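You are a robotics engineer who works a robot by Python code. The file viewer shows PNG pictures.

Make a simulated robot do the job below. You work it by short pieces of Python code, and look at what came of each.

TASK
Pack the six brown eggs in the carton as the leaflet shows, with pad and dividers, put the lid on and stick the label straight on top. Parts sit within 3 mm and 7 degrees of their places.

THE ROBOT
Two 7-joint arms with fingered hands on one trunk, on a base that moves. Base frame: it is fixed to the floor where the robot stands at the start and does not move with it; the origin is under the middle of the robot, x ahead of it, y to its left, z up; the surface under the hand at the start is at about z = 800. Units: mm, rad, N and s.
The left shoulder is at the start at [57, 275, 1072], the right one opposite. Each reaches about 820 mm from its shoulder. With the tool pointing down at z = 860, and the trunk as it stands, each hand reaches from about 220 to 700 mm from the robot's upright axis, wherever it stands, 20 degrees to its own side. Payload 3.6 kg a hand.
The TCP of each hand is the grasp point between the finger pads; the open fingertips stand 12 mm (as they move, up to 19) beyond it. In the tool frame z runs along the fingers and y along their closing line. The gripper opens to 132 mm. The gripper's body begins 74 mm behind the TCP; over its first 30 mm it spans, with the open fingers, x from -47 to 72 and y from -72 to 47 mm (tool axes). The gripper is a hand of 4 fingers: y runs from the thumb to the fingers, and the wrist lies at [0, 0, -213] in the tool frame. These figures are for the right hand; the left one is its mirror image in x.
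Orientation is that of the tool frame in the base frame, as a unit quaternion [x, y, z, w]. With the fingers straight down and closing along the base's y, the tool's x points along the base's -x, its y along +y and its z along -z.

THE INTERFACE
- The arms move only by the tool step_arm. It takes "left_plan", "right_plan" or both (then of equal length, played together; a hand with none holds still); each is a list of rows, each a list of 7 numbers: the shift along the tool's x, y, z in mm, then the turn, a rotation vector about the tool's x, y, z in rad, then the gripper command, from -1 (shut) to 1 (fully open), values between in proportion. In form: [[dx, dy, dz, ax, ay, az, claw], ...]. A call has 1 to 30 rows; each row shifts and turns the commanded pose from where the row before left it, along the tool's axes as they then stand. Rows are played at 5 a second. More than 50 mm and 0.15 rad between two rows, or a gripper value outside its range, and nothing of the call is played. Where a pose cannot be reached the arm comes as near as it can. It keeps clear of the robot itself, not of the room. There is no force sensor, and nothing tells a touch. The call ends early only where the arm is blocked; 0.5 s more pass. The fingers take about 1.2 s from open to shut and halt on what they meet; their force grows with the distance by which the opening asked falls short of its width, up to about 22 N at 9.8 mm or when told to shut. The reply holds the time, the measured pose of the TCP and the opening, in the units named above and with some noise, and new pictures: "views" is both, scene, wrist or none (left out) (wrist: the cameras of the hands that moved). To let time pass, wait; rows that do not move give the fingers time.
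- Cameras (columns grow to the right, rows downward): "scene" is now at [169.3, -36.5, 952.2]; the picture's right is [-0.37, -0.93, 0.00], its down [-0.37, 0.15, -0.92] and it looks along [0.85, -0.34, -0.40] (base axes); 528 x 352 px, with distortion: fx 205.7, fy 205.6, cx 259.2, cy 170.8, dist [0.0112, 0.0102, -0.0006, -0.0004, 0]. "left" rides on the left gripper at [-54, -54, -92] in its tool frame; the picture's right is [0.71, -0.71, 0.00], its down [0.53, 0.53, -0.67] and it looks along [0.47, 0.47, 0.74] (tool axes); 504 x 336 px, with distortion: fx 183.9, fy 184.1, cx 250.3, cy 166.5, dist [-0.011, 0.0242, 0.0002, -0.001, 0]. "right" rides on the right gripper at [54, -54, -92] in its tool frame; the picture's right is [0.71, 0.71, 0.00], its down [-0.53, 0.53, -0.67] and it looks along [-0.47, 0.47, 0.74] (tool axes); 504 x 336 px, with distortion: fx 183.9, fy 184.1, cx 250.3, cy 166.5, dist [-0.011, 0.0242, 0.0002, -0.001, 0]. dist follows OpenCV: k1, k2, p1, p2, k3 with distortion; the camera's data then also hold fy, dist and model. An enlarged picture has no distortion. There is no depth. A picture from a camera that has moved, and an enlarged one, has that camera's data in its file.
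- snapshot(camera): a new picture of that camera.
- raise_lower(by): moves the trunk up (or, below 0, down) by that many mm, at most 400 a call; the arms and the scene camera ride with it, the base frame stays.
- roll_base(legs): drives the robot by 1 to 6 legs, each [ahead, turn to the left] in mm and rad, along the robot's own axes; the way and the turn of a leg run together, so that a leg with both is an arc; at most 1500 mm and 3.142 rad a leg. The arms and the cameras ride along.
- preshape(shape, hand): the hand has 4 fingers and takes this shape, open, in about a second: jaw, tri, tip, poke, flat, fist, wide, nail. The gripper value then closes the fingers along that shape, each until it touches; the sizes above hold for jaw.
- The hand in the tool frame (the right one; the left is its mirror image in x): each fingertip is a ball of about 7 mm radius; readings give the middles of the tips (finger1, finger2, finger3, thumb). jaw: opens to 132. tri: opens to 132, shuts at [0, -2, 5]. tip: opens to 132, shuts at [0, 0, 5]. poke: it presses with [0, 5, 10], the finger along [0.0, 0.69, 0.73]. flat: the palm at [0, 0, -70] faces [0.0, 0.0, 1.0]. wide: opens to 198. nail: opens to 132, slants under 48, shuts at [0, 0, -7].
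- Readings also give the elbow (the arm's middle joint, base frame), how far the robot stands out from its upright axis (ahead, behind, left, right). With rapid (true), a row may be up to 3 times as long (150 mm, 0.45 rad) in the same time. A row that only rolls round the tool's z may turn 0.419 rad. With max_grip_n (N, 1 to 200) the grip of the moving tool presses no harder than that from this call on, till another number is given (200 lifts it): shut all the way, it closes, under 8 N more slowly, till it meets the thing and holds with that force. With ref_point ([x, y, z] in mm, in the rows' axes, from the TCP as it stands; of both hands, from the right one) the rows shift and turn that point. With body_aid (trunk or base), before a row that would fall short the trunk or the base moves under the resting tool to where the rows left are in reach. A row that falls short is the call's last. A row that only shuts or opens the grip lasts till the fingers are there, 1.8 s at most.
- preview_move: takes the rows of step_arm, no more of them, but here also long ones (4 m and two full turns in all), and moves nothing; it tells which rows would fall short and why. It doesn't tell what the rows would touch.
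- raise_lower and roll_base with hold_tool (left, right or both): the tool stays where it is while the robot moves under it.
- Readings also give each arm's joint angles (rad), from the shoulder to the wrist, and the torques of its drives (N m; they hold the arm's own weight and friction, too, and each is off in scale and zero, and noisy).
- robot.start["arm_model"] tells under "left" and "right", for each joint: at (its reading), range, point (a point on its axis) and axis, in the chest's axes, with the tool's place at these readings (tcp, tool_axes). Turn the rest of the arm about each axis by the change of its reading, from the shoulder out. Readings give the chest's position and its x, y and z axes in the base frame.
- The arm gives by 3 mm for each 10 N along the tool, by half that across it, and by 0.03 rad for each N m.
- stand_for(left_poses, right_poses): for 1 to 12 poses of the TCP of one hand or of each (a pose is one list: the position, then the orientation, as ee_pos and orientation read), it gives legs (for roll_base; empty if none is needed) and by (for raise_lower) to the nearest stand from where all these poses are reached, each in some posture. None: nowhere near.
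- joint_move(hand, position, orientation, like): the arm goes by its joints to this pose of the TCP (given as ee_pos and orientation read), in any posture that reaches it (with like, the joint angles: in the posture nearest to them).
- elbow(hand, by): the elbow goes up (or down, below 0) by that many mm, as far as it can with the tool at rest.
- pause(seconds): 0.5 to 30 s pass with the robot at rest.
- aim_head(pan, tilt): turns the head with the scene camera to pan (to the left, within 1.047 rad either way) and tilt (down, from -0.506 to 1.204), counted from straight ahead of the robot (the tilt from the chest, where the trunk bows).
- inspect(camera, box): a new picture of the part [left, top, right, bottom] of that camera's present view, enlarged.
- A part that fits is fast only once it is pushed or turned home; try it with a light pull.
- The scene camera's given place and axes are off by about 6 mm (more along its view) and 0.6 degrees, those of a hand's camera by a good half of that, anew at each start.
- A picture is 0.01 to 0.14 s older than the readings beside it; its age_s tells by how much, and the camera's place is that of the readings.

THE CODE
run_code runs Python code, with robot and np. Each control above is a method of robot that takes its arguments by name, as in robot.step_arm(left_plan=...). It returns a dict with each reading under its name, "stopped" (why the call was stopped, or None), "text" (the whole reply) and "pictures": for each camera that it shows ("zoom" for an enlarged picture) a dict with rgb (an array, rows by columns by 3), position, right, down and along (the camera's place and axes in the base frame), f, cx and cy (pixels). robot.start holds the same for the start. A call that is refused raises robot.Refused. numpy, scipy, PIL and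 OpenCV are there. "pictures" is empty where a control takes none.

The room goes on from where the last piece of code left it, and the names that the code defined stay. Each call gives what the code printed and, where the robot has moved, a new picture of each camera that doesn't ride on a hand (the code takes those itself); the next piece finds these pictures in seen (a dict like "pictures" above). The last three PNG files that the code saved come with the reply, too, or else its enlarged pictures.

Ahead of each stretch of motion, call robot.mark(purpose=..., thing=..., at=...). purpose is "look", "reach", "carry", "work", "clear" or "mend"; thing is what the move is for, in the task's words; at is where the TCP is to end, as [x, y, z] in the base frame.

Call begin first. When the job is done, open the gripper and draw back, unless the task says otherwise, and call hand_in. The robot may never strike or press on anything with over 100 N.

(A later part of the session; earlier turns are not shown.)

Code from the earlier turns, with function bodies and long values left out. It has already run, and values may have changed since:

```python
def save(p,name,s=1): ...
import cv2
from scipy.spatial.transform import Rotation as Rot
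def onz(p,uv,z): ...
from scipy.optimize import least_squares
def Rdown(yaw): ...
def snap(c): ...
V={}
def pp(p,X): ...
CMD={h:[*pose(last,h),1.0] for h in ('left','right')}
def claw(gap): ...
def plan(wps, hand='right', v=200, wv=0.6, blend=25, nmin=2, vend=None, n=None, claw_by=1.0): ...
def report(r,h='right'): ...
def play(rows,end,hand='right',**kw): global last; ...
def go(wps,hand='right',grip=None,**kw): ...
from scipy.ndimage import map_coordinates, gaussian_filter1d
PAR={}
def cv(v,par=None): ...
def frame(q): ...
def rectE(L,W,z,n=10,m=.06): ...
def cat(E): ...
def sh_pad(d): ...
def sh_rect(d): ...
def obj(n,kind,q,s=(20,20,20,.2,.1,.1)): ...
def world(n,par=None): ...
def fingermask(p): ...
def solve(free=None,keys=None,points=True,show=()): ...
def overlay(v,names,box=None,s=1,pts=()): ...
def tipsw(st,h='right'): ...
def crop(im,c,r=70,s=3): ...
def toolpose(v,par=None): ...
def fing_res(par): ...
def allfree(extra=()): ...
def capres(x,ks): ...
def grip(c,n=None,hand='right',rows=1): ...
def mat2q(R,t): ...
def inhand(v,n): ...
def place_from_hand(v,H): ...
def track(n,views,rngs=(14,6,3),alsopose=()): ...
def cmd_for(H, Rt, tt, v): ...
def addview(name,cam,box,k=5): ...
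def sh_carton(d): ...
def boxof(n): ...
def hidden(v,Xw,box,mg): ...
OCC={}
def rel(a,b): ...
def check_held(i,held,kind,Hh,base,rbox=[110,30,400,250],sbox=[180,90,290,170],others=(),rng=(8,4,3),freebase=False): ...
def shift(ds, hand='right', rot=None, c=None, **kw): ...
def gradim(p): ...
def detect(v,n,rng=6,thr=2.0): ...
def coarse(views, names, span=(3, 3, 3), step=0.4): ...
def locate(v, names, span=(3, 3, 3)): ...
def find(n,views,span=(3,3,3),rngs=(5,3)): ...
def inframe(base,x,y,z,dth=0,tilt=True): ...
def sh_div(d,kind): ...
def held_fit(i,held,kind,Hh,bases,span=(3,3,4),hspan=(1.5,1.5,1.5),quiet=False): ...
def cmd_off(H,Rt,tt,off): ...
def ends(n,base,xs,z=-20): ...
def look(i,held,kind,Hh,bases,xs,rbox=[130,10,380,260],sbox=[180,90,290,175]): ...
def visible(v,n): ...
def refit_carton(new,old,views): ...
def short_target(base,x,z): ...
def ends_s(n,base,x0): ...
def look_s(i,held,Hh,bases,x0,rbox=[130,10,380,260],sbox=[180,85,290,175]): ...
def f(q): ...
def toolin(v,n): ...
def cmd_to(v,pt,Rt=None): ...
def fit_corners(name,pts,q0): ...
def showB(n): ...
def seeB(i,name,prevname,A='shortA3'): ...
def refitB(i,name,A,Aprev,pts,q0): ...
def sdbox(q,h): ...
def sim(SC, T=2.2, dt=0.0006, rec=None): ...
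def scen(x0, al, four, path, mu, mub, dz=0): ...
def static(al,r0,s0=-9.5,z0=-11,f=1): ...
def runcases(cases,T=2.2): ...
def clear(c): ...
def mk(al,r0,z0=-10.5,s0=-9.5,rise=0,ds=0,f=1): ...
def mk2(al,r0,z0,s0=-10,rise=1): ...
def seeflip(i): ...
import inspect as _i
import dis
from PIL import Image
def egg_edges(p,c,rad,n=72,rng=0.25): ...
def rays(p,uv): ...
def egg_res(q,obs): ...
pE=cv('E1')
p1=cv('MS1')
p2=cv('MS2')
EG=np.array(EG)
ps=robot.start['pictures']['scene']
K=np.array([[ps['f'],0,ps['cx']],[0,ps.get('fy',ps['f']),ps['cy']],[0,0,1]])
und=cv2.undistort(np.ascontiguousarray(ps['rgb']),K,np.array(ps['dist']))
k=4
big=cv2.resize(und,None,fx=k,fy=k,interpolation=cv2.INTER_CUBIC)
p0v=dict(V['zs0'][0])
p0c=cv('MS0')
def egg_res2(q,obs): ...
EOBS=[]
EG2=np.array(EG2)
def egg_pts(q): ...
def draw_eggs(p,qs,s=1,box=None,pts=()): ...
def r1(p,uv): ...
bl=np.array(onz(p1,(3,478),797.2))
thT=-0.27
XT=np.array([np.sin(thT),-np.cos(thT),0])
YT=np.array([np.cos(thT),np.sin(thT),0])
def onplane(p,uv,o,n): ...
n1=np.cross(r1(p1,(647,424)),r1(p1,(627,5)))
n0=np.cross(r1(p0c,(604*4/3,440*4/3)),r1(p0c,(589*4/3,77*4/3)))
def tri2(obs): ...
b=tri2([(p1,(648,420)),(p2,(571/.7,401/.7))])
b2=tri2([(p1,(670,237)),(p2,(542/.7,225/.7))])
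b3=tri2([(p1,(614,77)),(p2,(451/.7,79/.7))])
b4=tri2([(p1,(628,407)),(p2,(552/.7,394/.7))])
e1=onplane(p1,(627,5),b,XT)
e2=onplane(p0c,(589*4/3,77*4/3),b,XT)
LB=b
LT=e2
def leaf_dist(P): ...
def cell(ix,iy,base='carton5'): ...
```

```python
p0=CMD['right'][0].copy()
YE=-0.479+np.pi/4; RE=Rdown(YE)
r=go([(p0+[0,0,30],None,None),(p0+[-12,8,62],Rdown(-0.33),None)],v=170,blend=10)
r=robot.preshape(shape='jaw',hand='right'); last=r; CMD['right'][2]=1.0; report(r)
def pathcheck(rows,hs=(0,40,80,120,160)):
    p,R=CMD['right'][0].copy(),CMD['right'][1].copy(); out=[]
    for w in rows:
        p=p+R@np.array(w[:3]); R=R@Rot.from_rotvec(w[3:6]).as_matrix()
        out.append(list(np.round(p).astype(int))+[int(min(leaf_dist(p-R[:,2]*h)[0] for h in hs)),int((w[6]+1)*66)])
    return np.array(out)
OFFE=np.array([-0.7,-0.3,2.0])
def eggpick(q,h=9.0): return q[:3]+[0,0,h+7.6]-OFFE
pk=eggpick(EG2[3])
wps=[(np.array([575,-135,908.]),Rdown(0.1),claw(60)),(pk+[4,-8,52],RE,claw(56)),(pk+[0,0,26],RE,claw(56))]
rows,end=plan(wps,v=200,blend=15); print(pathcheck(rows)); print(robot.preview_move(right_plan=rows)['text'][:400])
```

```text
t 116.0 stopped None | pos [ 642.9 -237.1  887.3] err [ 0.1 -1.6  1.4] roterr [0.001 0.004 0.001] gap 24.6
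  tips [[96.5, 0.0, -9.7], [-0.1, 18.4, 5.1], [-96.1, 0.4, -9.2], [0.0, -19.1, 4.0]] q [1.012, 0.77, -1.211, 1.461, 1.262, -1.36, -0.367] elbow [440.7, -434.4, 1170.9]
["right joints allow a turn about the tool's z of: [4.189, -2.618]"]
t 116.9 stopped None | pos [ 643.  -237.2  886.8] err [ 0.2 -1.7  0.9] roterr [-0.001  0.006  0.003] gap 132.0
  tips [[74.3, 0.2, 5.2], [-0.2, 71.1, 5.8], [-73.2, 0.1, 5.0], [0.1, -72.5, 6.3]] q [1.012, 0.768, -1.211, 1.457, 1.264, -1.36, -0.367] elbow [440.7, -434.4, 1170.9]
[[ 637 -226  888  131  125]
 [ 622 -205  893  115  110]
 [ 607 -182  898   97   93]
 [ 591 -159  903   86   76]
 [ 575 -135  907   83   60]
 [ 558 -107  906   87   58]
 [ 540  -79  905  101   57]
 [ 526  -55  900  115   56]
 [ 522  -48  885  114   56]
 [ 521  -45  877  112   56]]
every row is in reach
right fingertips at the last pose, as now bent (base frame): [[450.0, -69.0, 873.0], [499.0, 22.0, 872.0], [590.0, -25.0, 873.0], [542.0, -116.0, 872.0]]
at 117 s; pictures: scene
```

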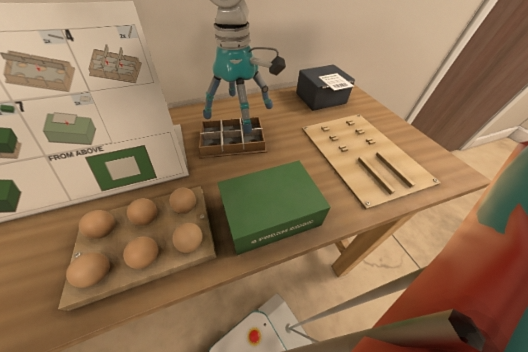

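```python
robot.mark(purpose='reach',thing='egg 1',at=[float(x) for x in pk])
r=play(rows,end)
addview('R53','right',[130,10,380,260],5); addview('S53','scene',[120,110,250,240],6)
Image.fromarray(draw_eggs(cv('R53'),EG2)).save('a.png'); save(V['S53'][0],'b.png',2)
```

```text
t 119.3 stopped None | pos [520.4 -48.2 878.9] err [-0.4 -3.   1.7] roterr [ 0.002  0.002 -0.001] gap 54.5
  tips [[31.1, -0.6, 4.0], [0.0, 30.7, 5.4], [-31.0, -0.1, 4.3], [0.3, -34.4, 4.6]] q [1.073, 0.412, -1.37, 1.689, 1.112, -1.452, -0.391] elbow [467.5, -325.8, 1138.9]
["right joints allow a turn about the tool's z of: [4.014, -2.618]"]
at 119 s; pictures: scene, a.png, b.png
```

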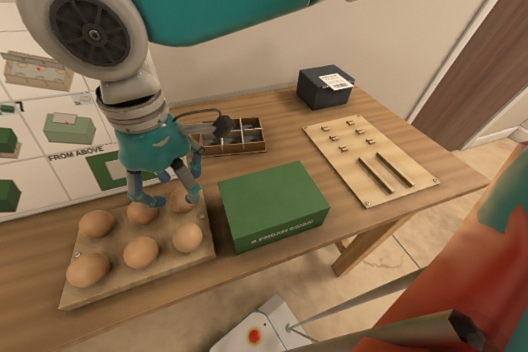

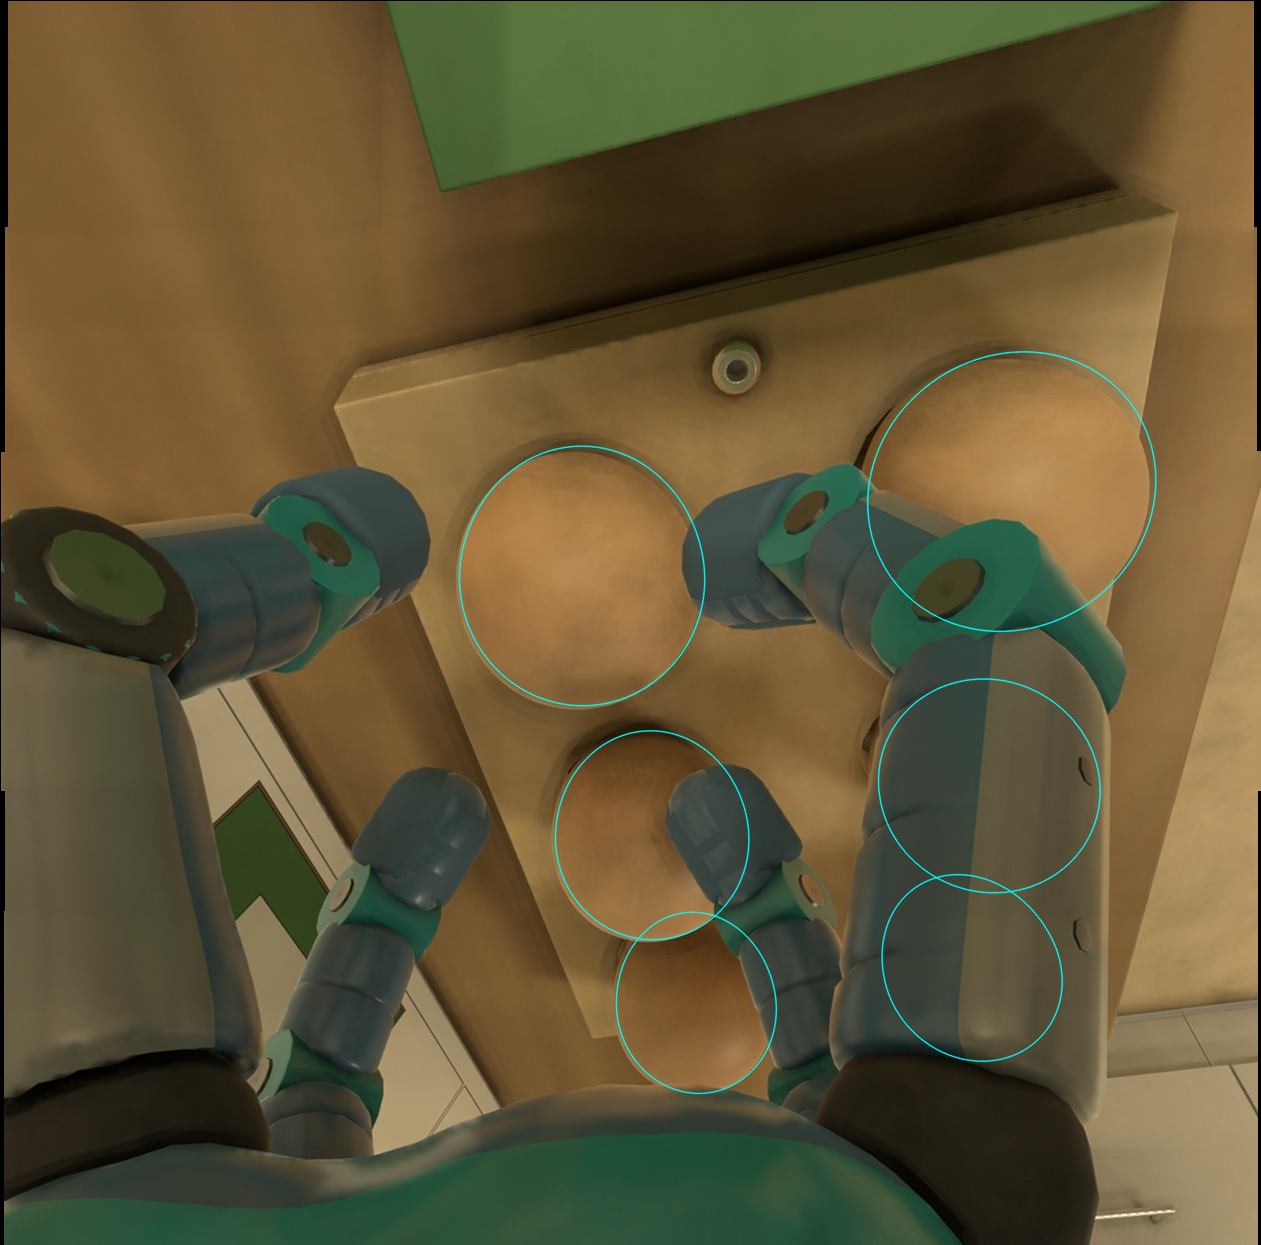

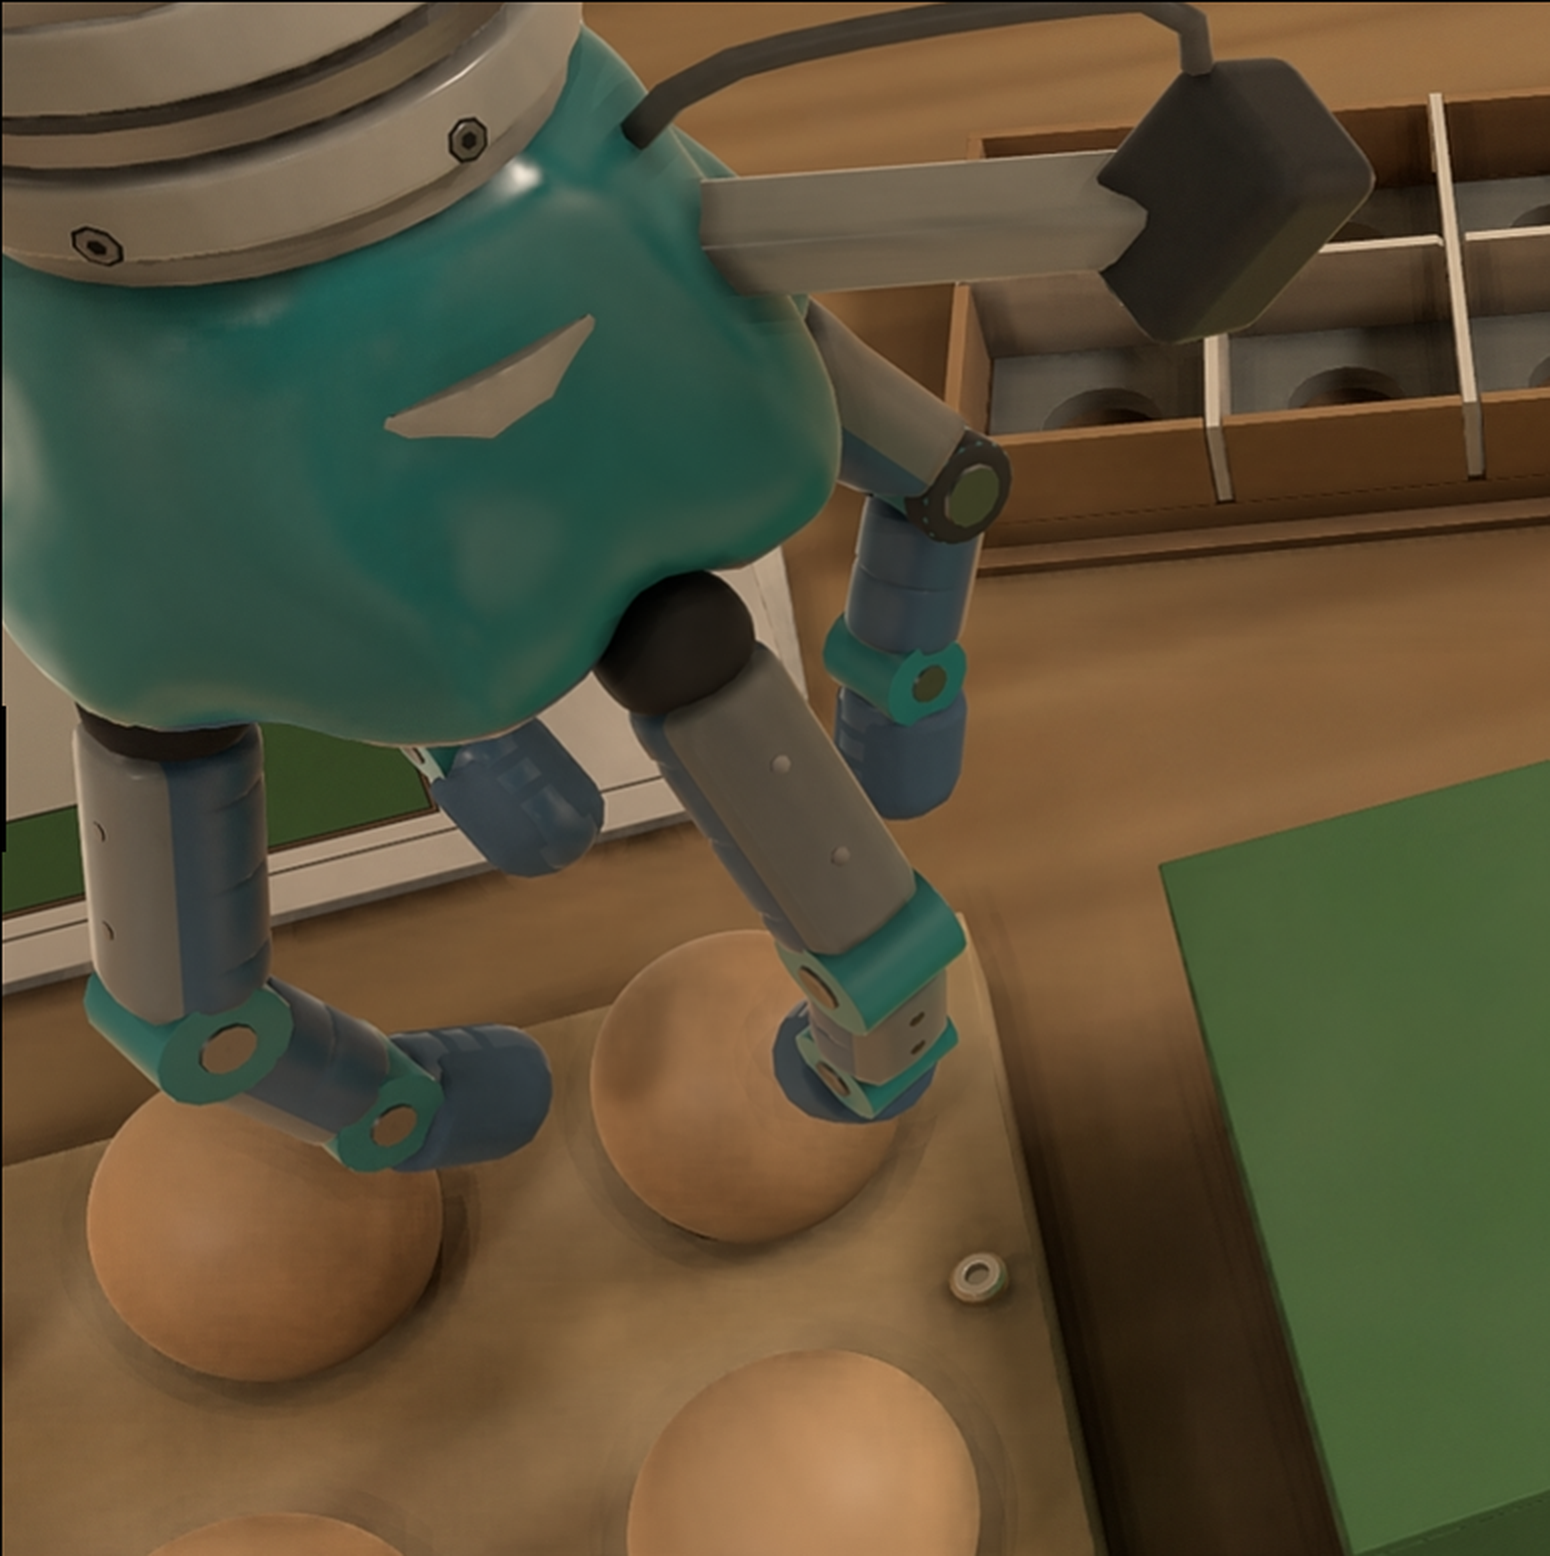

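```python
def egg_contour(p,q,n=90):
    """model outline points (3D) as seen from p"""
    c=q[:3]; a,cu,cd=q[3:6]; Re=Rot.from_rotvec([q[6],q[7],0]).as_matrix() if len(q)>6 else np.eye(3)
    m0=Re.T@(p['position']-c); out=[]
    for cz,sg in ((cu,1),(cd,-1)):
        S=np.array([a,a,cz]); m=m0/S; D=np.linalg.norm(m); e=m/D
        u=np.cross(e,[0,0,1.]); u/=np.linalg.norm(u); w=np.cross(e,u); ph=np.linspace(0,2*np.pi,n,endpoint=False)
        X=e/D+np.sqrt(1-1/D**2)*(np.cos(ph)[:,None]*u+np.sin(ph)[:,None]*w)
        X=X[X[:,2]*sg>=0]; N=X/S; N/=np.linalg.norm(N,axis=1)[:,None]
        out.append((c+(X*S)@Re.T,N@Re.T))
    return np.vstack([o[0] for o in out]),np.vstack([o[1] for o in out])
def egg_detect(p,q,rng=2.5,n=120,zmin=None,thr=1.0):
    im=p['rgb'].astype(float); X,N=egg_contour(p,q,n); ss=np.linspace(-rng-1,rng+1,int((2*rng+2)/0.05)+1); out=[]
    for x,nn in zip(X,N):
        if zmin is not None and x[2]<zmin: continue
        uv=pp(p,x+ss[:,None]*nn)
        if uv.min()<12 or uv[:,0].max()>im.shape[1]-12 or uv[:,1].max()>im.shape[0]-12: continue
        t=uv[-1]-uv[0]; L=np.linalg.norm(t); t=np.array([-t[1],t[0]])/L; sp=L/(len(ss)-1)
        col=np.mean([np.stack([map_coordinates(im[...,k],[uv[:,1]+o*t[1],uv[:,0]+o*t[0]],order=1) for k in range(3)],1) for o in(-1.5,0,1.5)],0)
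        g=np.linalg.norm(gaussian_filter1d(col,0.9/sp,axis=0,order=1),axis=1)/sp
        w=np.exp(-0.5*(ss/rng)**2); gg=g*w; gg[:20]=0; gg[-20:]=0
        i=int(np.argmax(gg))
        if g[i]<thr or not(g[i]>=g[i-1] and g[i]>=g[i+1]): continue
        ci=col[max(0,i-14)]; co=col[min(len(ss)-1,i+14)]
        if not(ci[0]>1.22*ci[1] and ci[1]>1.2*ci[2]): continue      # inside must be egg coloured
        if p['cam']=='right' and co[0]<1.03*co[1] and co[2]>0.8*co[1]: continue    # finger in front
        out.append(uv[i])
    return np.array(out).reshape(-1,2)
SH=np.array([20.95,22.8,26.0])
def egg_fit(views,c0,tilt=False,zmin=None,rngs=(3,1.5,0.7),shape=False,t0=(0,0),prior=(3,3,3),quiet=False):
    ps_=[cv(v) for v in views]; q=np.r_[c0,SH,t0].astype(float); c0=np.array(c0,float)
    idx=[0,1,2]+([3,4,5] if shape else [])+([6,7] if tilt else [])
    for rg in rngs:
        obs=[(p,egg_detect(p,q,rg,zmin=zmin)) for p in ps_]; obs=[o for o in obs if len(o[1])>3]
        def f(x):
            qq=q.copy(); qq[idx]=x; r=egg_res2(qq,obs)/0.1; r=np.sign(r)*np.sqrt(2*np.log1p(r*r/2)*1.0)
            return np.r_[r,(qq[:3]-c0)/prior,(qq[6:]-t0)/0.2]
        s=least_squares(f,q[idx]); q[idx]=s.x
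    res=egg_res2(q,obs)
    if not quiet: print('egg',np.round(q[:6],2),'tilt deg',np.round(np.degrees(q[6:]),1),'n',[len(o[1]) for o in obs],'med',np.median(abs(res)).round(3),'sd',np.round(np.sqrt(np.diag(np.linalg.inv(s.jac.T@s.jac))),3))
    return q,obs
def show_egg(obs,q,name='a.png',r=38):
    ims=[]
    for p,uv in obs:
        c=pp(p,q[None,:3])[0]; h=int(r*p['f']/((q[:3]-p['position'])@p['along'])); s=max(1,int(round(350/h)))
        box=[max(0,int(c[0])-h),max(0,int(c[1])-h),int(c[0])+h,int(c[1])+h]
        ims.append(cv2.resize(draw_eggs(p,[q],s,box,[uv]),(700,700),interpolation=cv2.INTER_AREA))
    Image.fromarray(np.hstack(ims)).save(name)
q,obs=egg_fit(['R53'],EG2[3][:3],zmin=817); show_egg(obs,q)
pt,Rt_=toolpose('R53'); print('egg in tool',Rt_.T@(q[:3]-pt), 'tool',pt,'cmd',CMD['right'][0])
```

```text
egg [521.48 -44.67 835.34  20.95  22.8   26.  ] tilt deg [0. 0.] n [92] med 0.063 sd [0.047 0.061 0.104]
egg in tool [-1.402  0.978 43.964] tool [520.432 -46.021 879.301] cmd [520.802 -45.195 877.203]
at 119 s; pictures: a.png
```

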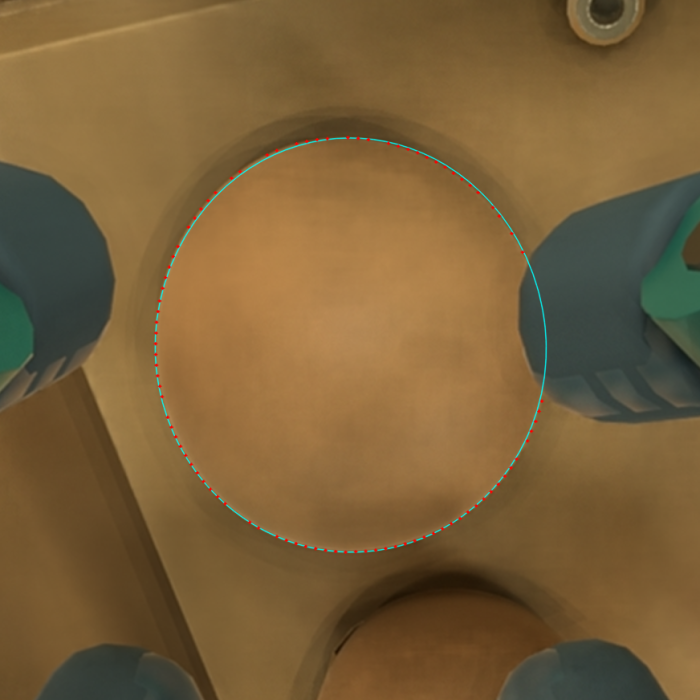

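```python
EZ=16.0
d=(q[:3]-pt)-Rt_@np.array([0,0,EZ]); dh=d*[1,1,0]
r=shift([dh*0.7+d*[0,0,.35],dh+d*[0,0,.78],d])
addview('R54','right',[130,10,380,260],5); addview('S54','scene',[150,160,220,230],6)
q,obs=egg_fit(['R54'],q[:3],zmin=817); show_egg(obs,q)
pt,Rt_=toolpose('R54'); print('egg in tool',Rt_.T@(q[:3]-pt), 'tool',pt,'cmd',CMD['right'][0])
save(V['R54'][0],'b.png')
```

```text
t 120.3 stopped None | pos [523.6 -45.7 849.5] err [ 1.8 -1.9  0.3] roterr [ 0.004  0.003 -0.001] gap 55.8
  tips [[34.0, -0.7, 5.6], [0.7, 34.1, 4.9], [-33.8, 0.2, 4.1], [0.3, -34.4, 4.6]] q [1.038, 0.384, -1.398, 1.616, 1.073, -1.401, -0.422] elbow [465.0, -322.4, 1125.7]
["right joints allow a turn about the tool's z of: [4.014, -2.618]"]
egg [520.02 -45.23 836.09  20.95  22.8   26.  ] tilt deg [0. 0.] n [108] med 0.089 sd [0.035 0.054 0.07 ]
egg in tool [ 1.147  0.723 15.181] tool [521.383 -45.566 851.27 ] cmd [521.847 -43.841 849.239]
at 120 s; pictures: scene, a.png, b.png
```

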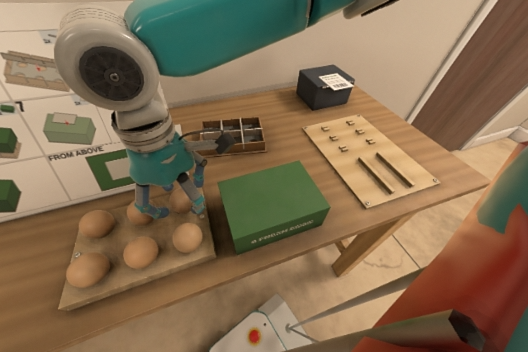

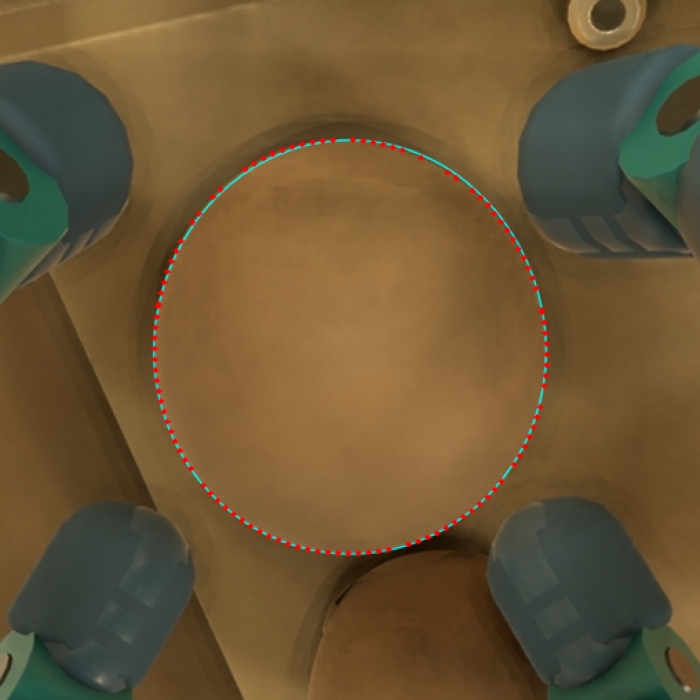

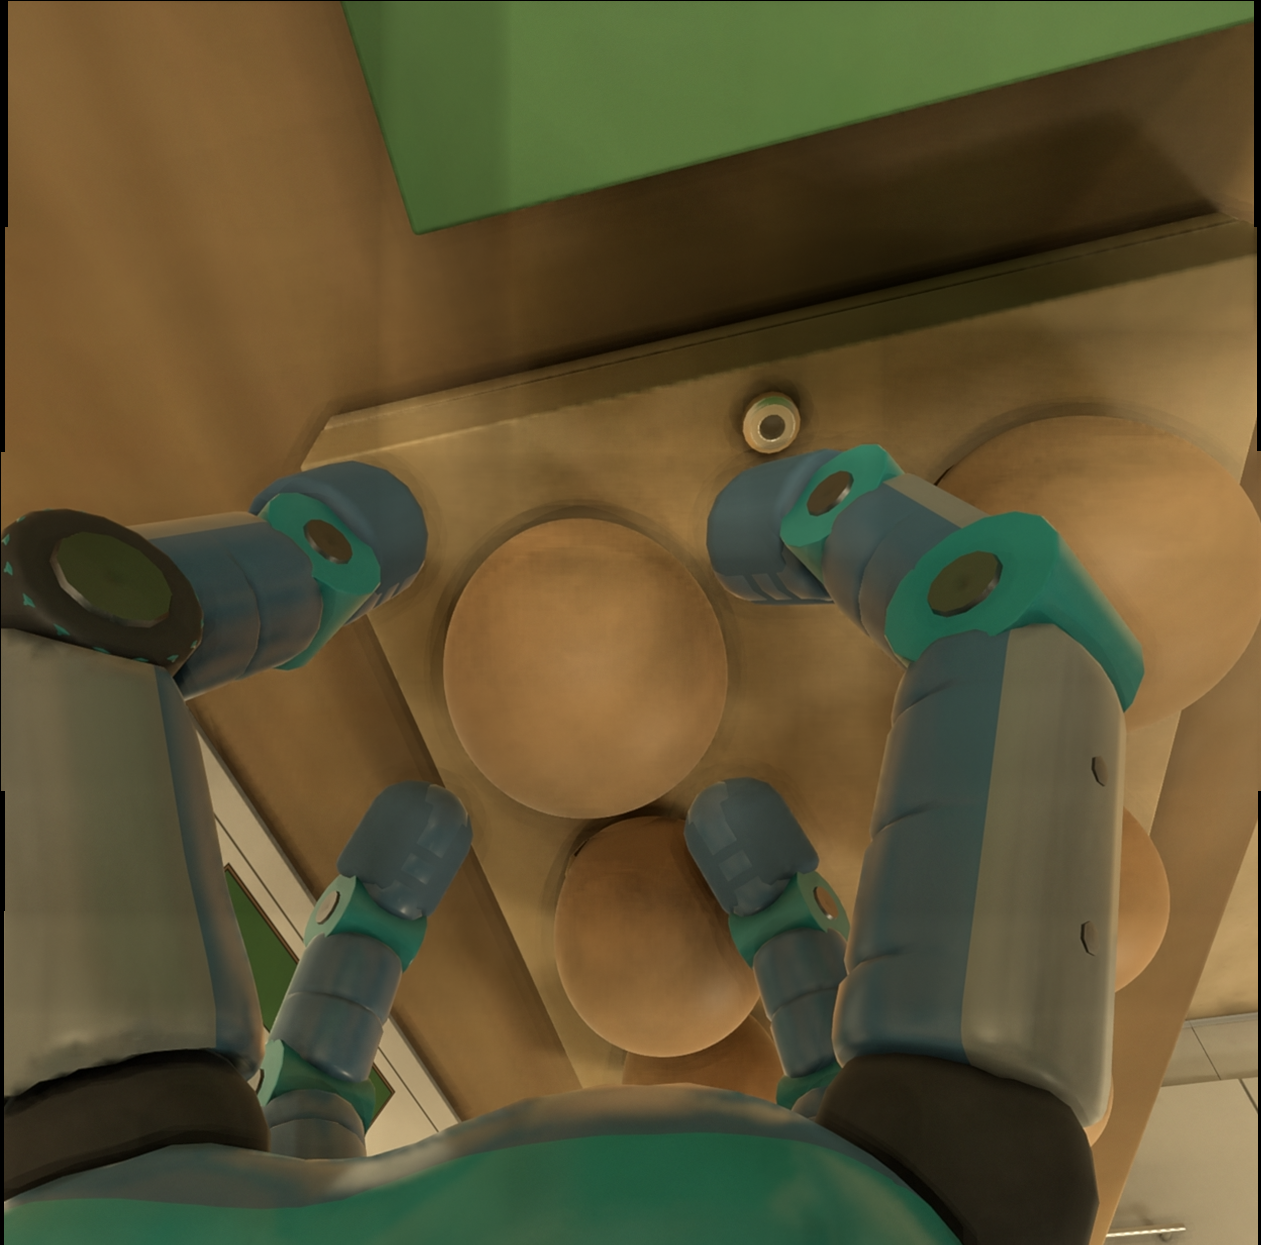

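```python
d=(q[:3]-pt)-Rt_@np.array([0,0,EZ])
r=shift([d]); r=grip(-1,6)
addview('R55','right',[130,10,380,260],5); addview('S55','scene',[150,160,220,230],6)
q,obs=egg_fit(['R55'],q[:3],zmin=817); show_egg(obs,q)
pt,Rt_=toolpose('R55'); print('egg in tool',Rt_.T@(q[:3]-pt), 'tool',pt,'cmd',CMD['right'][0])
save(V['R55'][0],'b.png')
```

```text
t 120.8 stopped None | pos [520.8 -45.1 850.8] err [ 0.3 -1.6  0.7] roterr [-0.     0.002 -0.001] gap 55.8
  tips [[34.0, -0.7, 5.6], [0.7, 34.1, 4.9], [-33.8, 0.2, 4.1], [0.3, -34.4, 4.6]] q [1.051, 0.386, -1.419, 1.621, 1.082, -1.388, -0.407] elbow [465.4, -324.5, 1129.3]
["right joints allow a turn about the tool's z of: [4.014, -2.618]"]
t 122.3 stopped None | pos [521.1 -45.4 850.8] err [ 0.6 -1.9  0.7] roterr [0.    0.    0.001] gap 36.0
  tips [[23.0, 0.3, 3.6], [0.1, 24.4, 5.0], [-25.1, 0.0, 4.9], [0.1, -22.9, 4.5]] q [1.051, 0.386, -1.419, 1.623, 1.082, -1.388, -0.408] elbow [467.6, -323.9, 1132.6]
["right joints allow a turn about the tool's z of: [4.014, -2.618]"]
egg [520.41 -44.15 835.92  20.95  22.8   26.  ] tilt deg [0. 0.] n [61] med 0.045 sd [0.044 0.072 0.089]
egg in tool [-0.966  0.344 15.57 ] tool [519.618 -44.757 851.493] cmd [520.538 -43.498 850.063]
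at 122 s; pictures: scene, a.png, b.png
```

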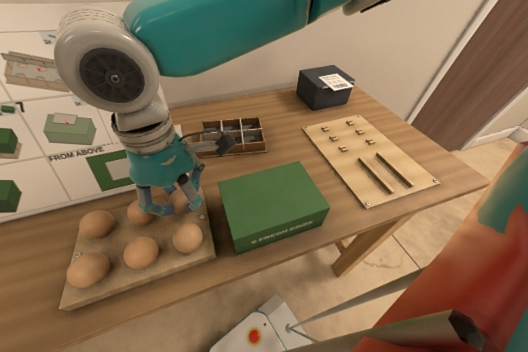

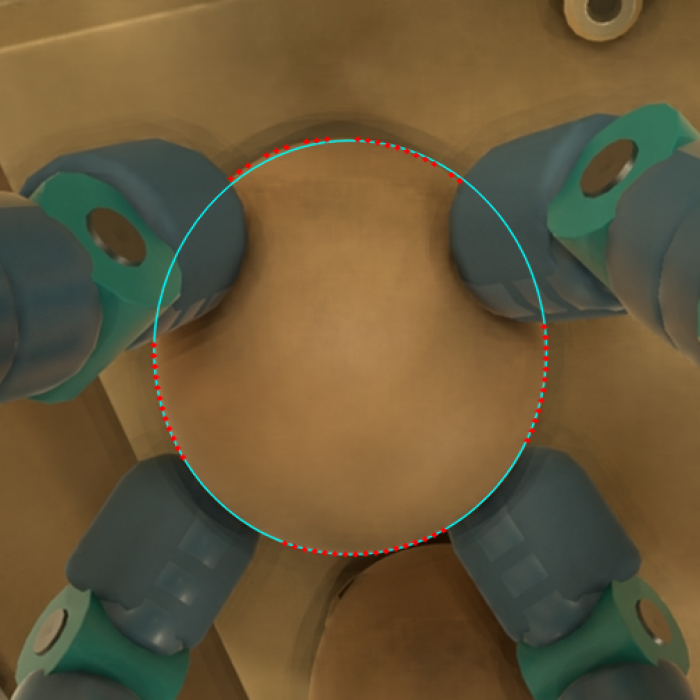

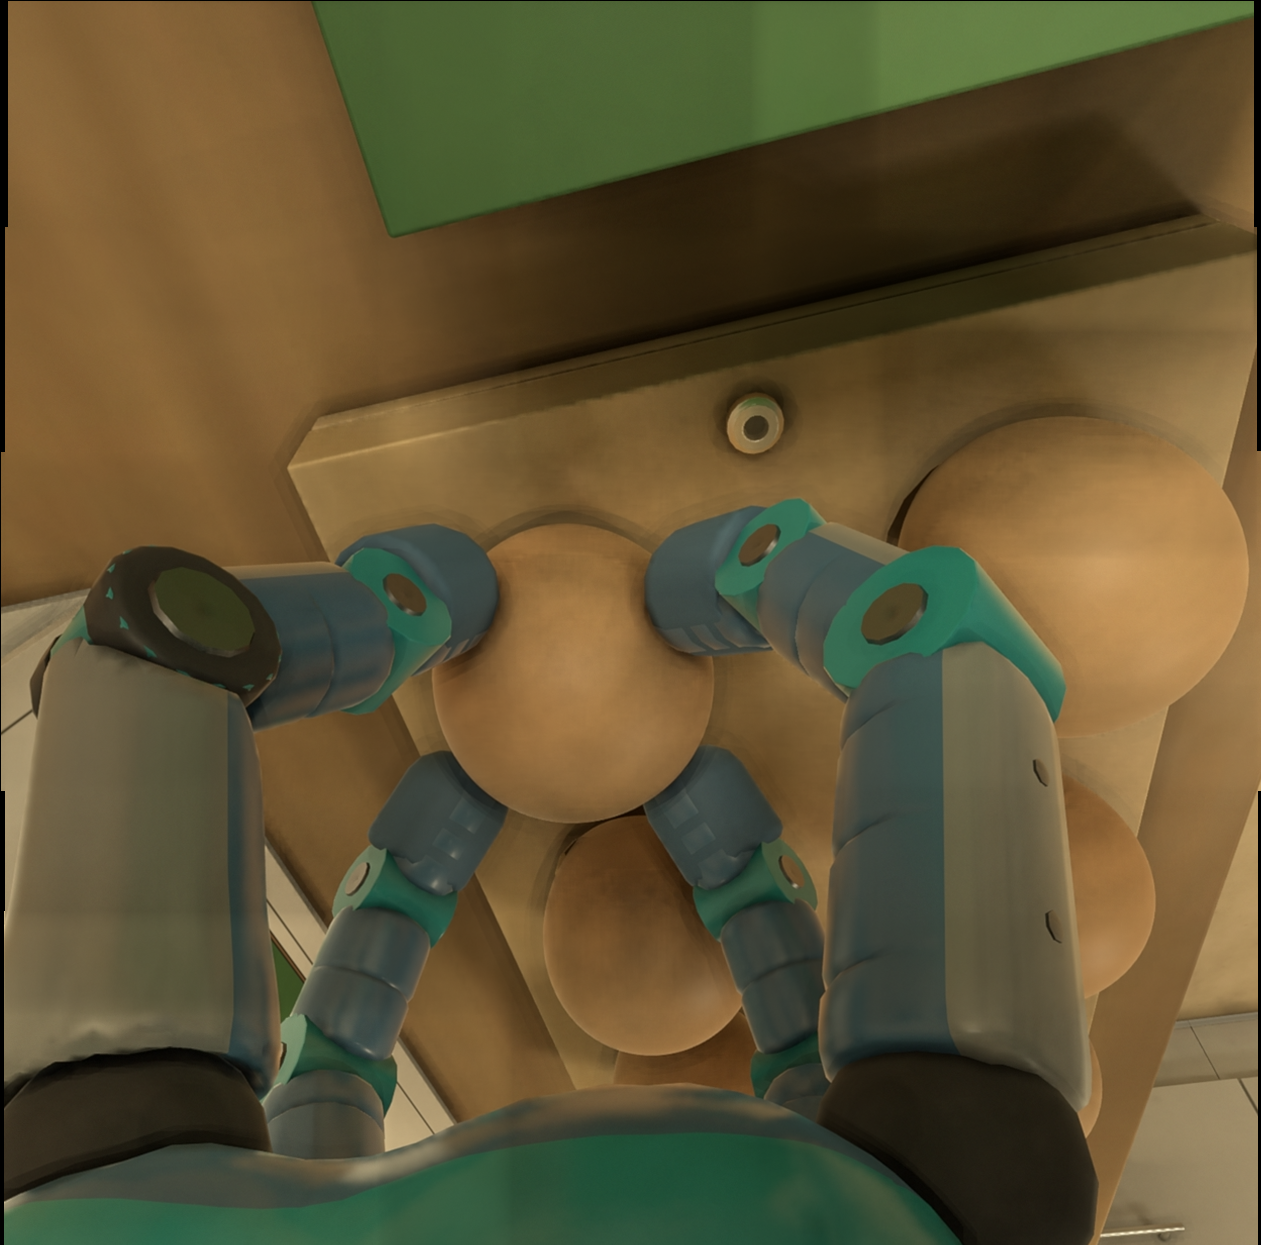

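```python
c=cell(-1,1)
robot.mark(purpose='carry',thing='egg 1',at=[float(c[0]),float(c[1]),844.])
r=shift([[0,0,3],[0,0,9],[0,0,14]])
addview('R56','right',[130,10,380,260],5); addview('S56','scene',[150,160,220,230],6)
q,obs=egg_fit(['R56'],q[:3]+[0,0,14]); show_egg(obs,q)
pt,Rt_=toolpose('R56'); print('egg in tool',Rt_.T@(q[:3]-pt), 'tool',pt,'cmd',CMD['right'][0])
save(V['S56'][0],'b.png',2)
```

```text
t 123.3 stopped None | pos [520.4 -46.3 865.2] err [-0.1 -2.8  1.1] roterr [0.    0.    0.001] gap 35.6
  tips [[23.3, 0.2, 5.1], [-0.5, 24.4, 5.7], [-25.1, 0.0, 4.9], [0.1, -22.9, 4.5]] q [1.068, 0.401, -1.401, 1.66, 1.1, -1.412, -0.394] elbow [467.8, -324.8, 1137.1]
["right joints allow a turn about the tool's z of: [4.014, -2.618]"]
egg [520.17 -45.31 850.47  20.95  22.8   26.  ] tilt deg [0. 0.] n [55] med 0.08 sd [0.049 0.083 0.104]
egg in tool [-0.523  0.103 14.959] tool [519.694 -45.563 865.43 ] cmd [520.538 -43.498 864.063]
at 123 s; pictures: scene, a.png, b.png
```

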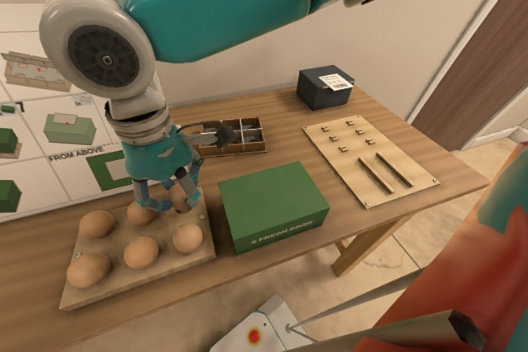

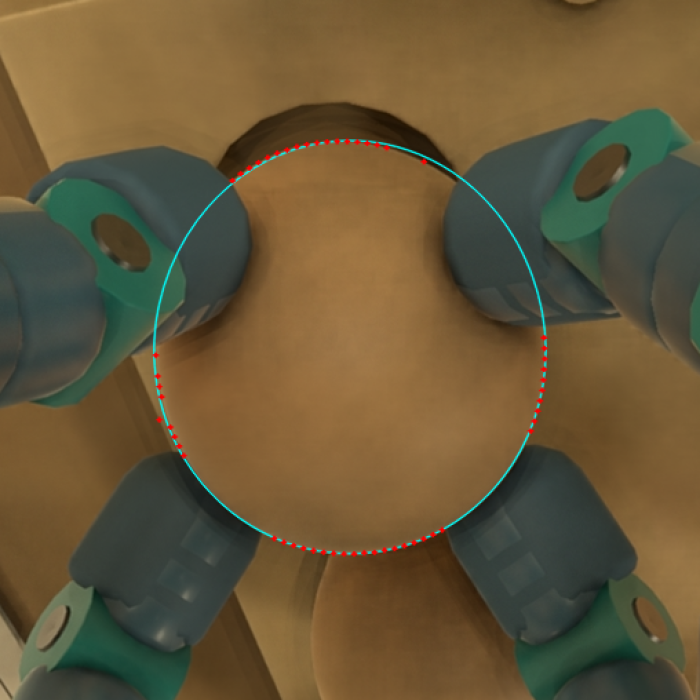

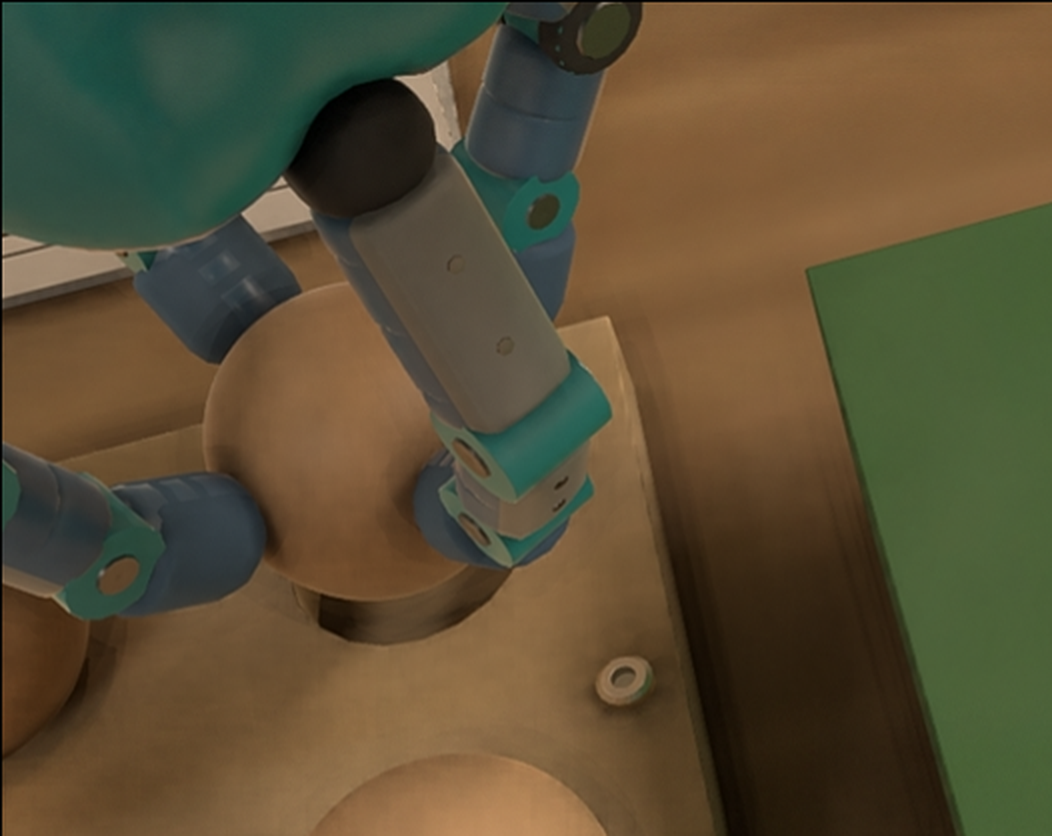

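```python
He=Rt_.T@(q[:3]-pt)
def egg_cmd(c,h,He,off=OFFE): return c+[0,0,h]-RE@He-off
pc=egg_cmd(c,17,He); p0=CMD['right'][0].copy()
wps=[(p0+[2,-4,44],None,None),(np.array([590,-150,912.]),None,None),(pc+[-22,-14,50],None,None),(pc+[0,0,22],None,None),(pc,None,None)]
rows,end=plan(wps,v=150,blend=15); print(pathcheck(rows)); print(robot.preview_move(right_plan=rows)['text'][:100])
```

```text
[[ 521  -44  872  110    0]
 [ 522  -46  890  117    0]
 [ 527  -55  907  118    0]
 [ 541  -76  909  102    0]
 [ 556  -98  910   89    0]
 [ 571 -121  911   81    0]
 [ 586 -143  912   80    0]
 [ 606 -159  911   79    0]
 [ 629 -172  909   81    0]
 [ 652 -185  908   87    0]
 [ 673 -193  902   89    0]
 [ 687 -186  886   79    0]
 [ 692 -182  872   74    0]
 [ 693 -182  861   73    0]
 [ 693 -182  856   73    0]]
every row is in reach
right fingertips at the last pose, as now bent (base frame): [[671.0, -191.0,
at 123 s; pictures: scene
```

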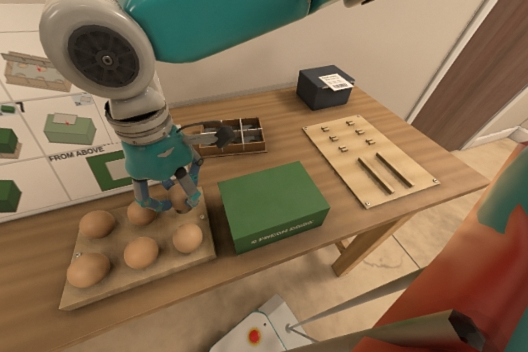

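```python
r=play(rows,end)
obj('Aseat','short',mat2q(*short_target('carton5',24.2,0)),(1,1,1,0.02,0.05,0.02))
B=['carton5','longF','padF','Bseat','Aseat']
def look_c(i,names=('carton5',)):
    addview('R%d'%i,'right',[110,0,400,260],5); addview('S%d'%i,'scene',[180,85,290,175],6)
    for v in ('R%d'%i,'S%d'%i):
        OCC[v]=list(B); locate(v,list(names),(3,3,3)); print(v,np.round(PAR['pose_'+v],3))
look_c(57,['carton5','Bseat','Aseat'])
pt,Rt_=toolpose('R57')
q,obs=egg_fit(['R57','S57'],pt+Rt_@He,shape=True,tilt=True); show_egg(obs,q)
Rc5,tc5=frame(PAR['ob_carton5'])
print('egg in tool',Rt_.T@(q[:3]-pt),'true-cmd',pt-CMD['right'][0],'egg in cell',Rc5.T@(q[:3]-c))
Image.fromarray(overlay('R57',['carton5','Bseat','Aseat'])).save('b.png'); save(V['S57'][0],'c.png',2)
```

```text
t 126.6 stopped None | pos [ 693.9 -184.1  857.3] err [ 0.6 -2.2  0.9] roterr [-0.     0.002  0.001] gap 34.2
  tips [[23.3, 0.2, 5.1], [-0.2, 23.5, 5.4], [-25.1, 0.0, 4.9], [0.1, -22.9, 4.5]] q [1.101, 0.499, -1.272, 1.04, 1.293, -1.285, -1.122] elbow [472.3, -349.6, 1160.9]
["right joints allow a turn about the tool's z of: [4.712, -1.745]"]
Traceback (most recent call last):
  File "code108", line 8, in look_c
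    OCC[v]=list(B); locate(v,list(names),(3,3,3)); print(v,np.round(PAR['pose_'+v],3))
                    ~~~~~~^^^^^^^^^^^^^^^^^^^^^^^
  File "code29", line 31, in locate
    n=needpose(v); d=coarse([v],names,span); PAR[n][:3]-=Rof(V[v][0])@d
                     ~~~~~~^^^^^^^^^^^^^^^^
  File "code29", line 23, in coarse
    Xw,T=world(n); vis=visible(v,n)&((Xw-p['position'])@p['along']>20); Xw,T=Xw[vis],T[vis]
         ~~~~~^^^
  File "code14", line 44, in world
    par=par or PAR; k=OB[n]; Xo,T=SH[k](par['dim_'+k]); R,t=frame(par['ob_'+n]); return Xo@R.T+t,T@R.T
                                  ~~^^^
IndexError: only integers, slices (`:`), ellipsis (`...`), numpy.newaxis (`None`) and integer or boolean arrays are valid indices
at 127 s; pictures: scene, 1358_zoom.png, 1359_zoom.png, 1360_zoom.png
```

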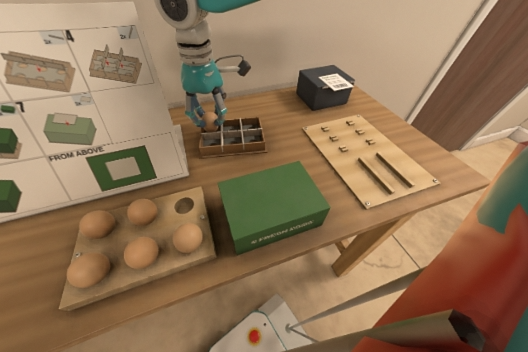

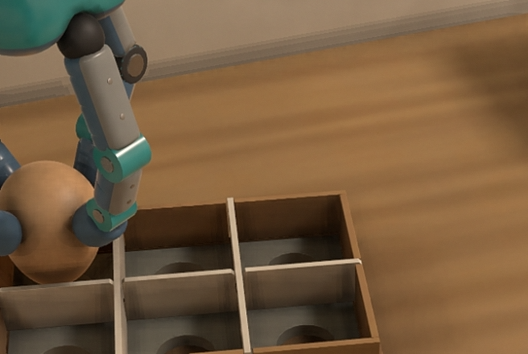

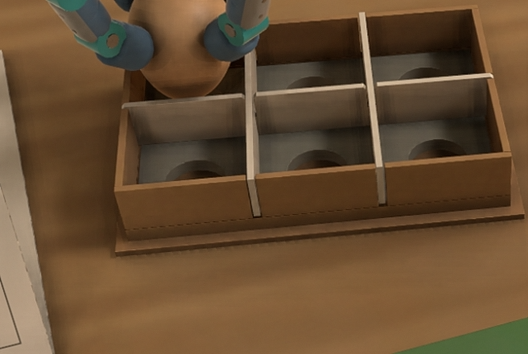

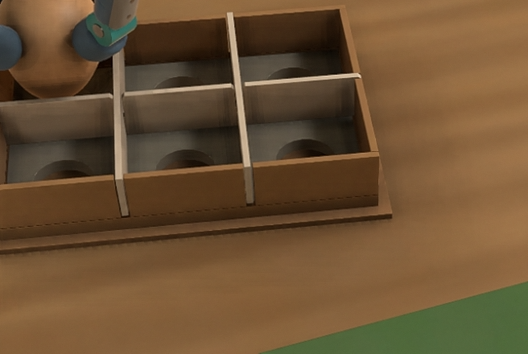

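```python
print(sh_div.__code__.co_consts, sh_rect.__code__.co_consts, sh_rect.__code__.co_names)
ESH=np.array([20.95,22.8,26.0])
SH={'pad':sh_pad,'carton':sh_carton,'lid':sh_rect,'label':sh_rect,'long':lambda d:sh_div(d,'long'),'short':lambda d:sh_div(d,'short')}
def egg_fit(views,c0,tilt=False,zmin=None,rngs=(3,1.5,0.7),shape=False,t0=(0,0),prior=(3,3,3),quiet=False):
    ps_=[cv(v) for v in views]; q=np.r_[c0,ESH,t0].astype(float); c0=np.array(c0,float)
    idx=[0,1,2]+([3,4,5] if shape else [])+([6,7] if tilt else [])
    for rg in rngs:
        obs=[(p,egg_detect(p,q,rg,zmin=zmin)) for p in ps_]; obs=[o for o in obs if len(o[1])>3]
        def f(x):
            qq=q.copy(); qq[idx]=x; r=egg_res2(qq,obs)/0.1; r=np.sign(r)*np.sqrt(2*np.log1p(r*r/2)*1.0)
            return np.r_[r,(qq[:3]-c0)/prior,(qq[6:]-t0)/0.2]
        s=least_squares(f,q[idx]); q[idx]=s.x
    res=egg_res2(q,obs)
    if not quiet: print('egg',np.round(q[:6],2),'tilt deg',np.round(np.degrees(q[6:]),1),'n',[len(o[1]) for o in obs],'med',np.median(abs(res)).round(3),'sd',np.round(np.sqrt(np.diag(np.linalg.inv(s.jac.T@s.jac))),3))
    return q,obs
def allglob(co):
    s=set(i.argval for i in dis.get_instructions(co) if i.opname=='LOAD_GLOBAL')
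    for x in co.co_consts:
        if hasattr(x,'co_code'): s|=allglob(x)
    return s
used=set()
for k_,v_ in list(globals().items()):
    if _i.isfunction(v_) and v_.__code__.co_filename.startswith('code'): used|=allglob(v_.__code__)
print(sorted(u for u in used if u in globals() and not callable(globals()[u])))
def loc_c(i,names=('carton5',)):
    for v in ('R%d'%i,'S%d'%i):
        OCC[v]=list(B); locate(v,list(names),(3,3,3)); print(v,np.round(PAR['pose_'+v],3))
loc_c(57,['carton5','Bseat','Aseat'])
pt,Rt_=toolpose('R57'); c=cell(-1,1)
q,obs=egg_fit(['R57','S57'],pt+Rt_@He,shape=True,tilt=True); show_egg(obs,q)
Rc5,tc5=frame(PAR['ob_carton5'])
print('egg in tool',Rt_.T@(q[:3]-pt),'true-cmd',pt-CMD['right'][0],'egg in cell',Rc5.T@(q[:3]-c))
Image.fromarray(overlay('R57',['carton5','Bseat','Aseat'])).save('b.png'); save(V['S57'][0],'c.png',2)
```

```text
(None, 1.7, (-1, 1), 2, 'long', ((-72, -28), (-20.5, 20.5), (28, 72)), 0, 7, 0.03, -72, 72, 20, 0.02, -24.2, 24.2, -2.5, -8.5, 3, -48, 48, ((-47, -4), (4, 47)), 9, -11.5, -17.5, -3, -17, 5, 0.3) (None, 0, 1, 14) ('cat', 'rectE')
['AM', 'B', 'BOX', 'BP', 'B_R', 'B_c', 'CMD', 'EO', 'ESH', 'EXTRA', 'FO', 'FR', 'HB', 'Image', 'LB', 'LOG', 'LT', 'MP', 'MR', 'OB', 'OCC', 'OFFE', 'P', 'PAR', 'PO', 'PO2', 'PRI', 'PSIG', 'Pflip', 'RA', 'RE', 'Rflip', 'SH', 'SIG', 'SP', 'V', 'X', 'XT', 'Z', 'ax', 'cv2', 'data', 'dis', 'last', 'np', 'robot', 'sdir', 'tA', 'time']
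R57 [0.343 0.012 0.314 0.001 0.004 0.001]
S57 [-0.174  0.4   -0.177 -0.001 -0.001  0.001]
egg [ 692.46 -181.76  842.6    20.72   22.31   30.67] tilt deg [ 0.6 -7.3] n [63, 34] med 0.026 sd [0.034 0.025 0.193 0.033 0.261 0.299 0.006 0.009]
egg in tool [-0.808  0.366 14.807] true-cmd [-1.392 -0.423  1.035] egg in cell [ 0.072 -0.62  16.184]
at 127 s; pictures: a.png, b.png, c.png
```

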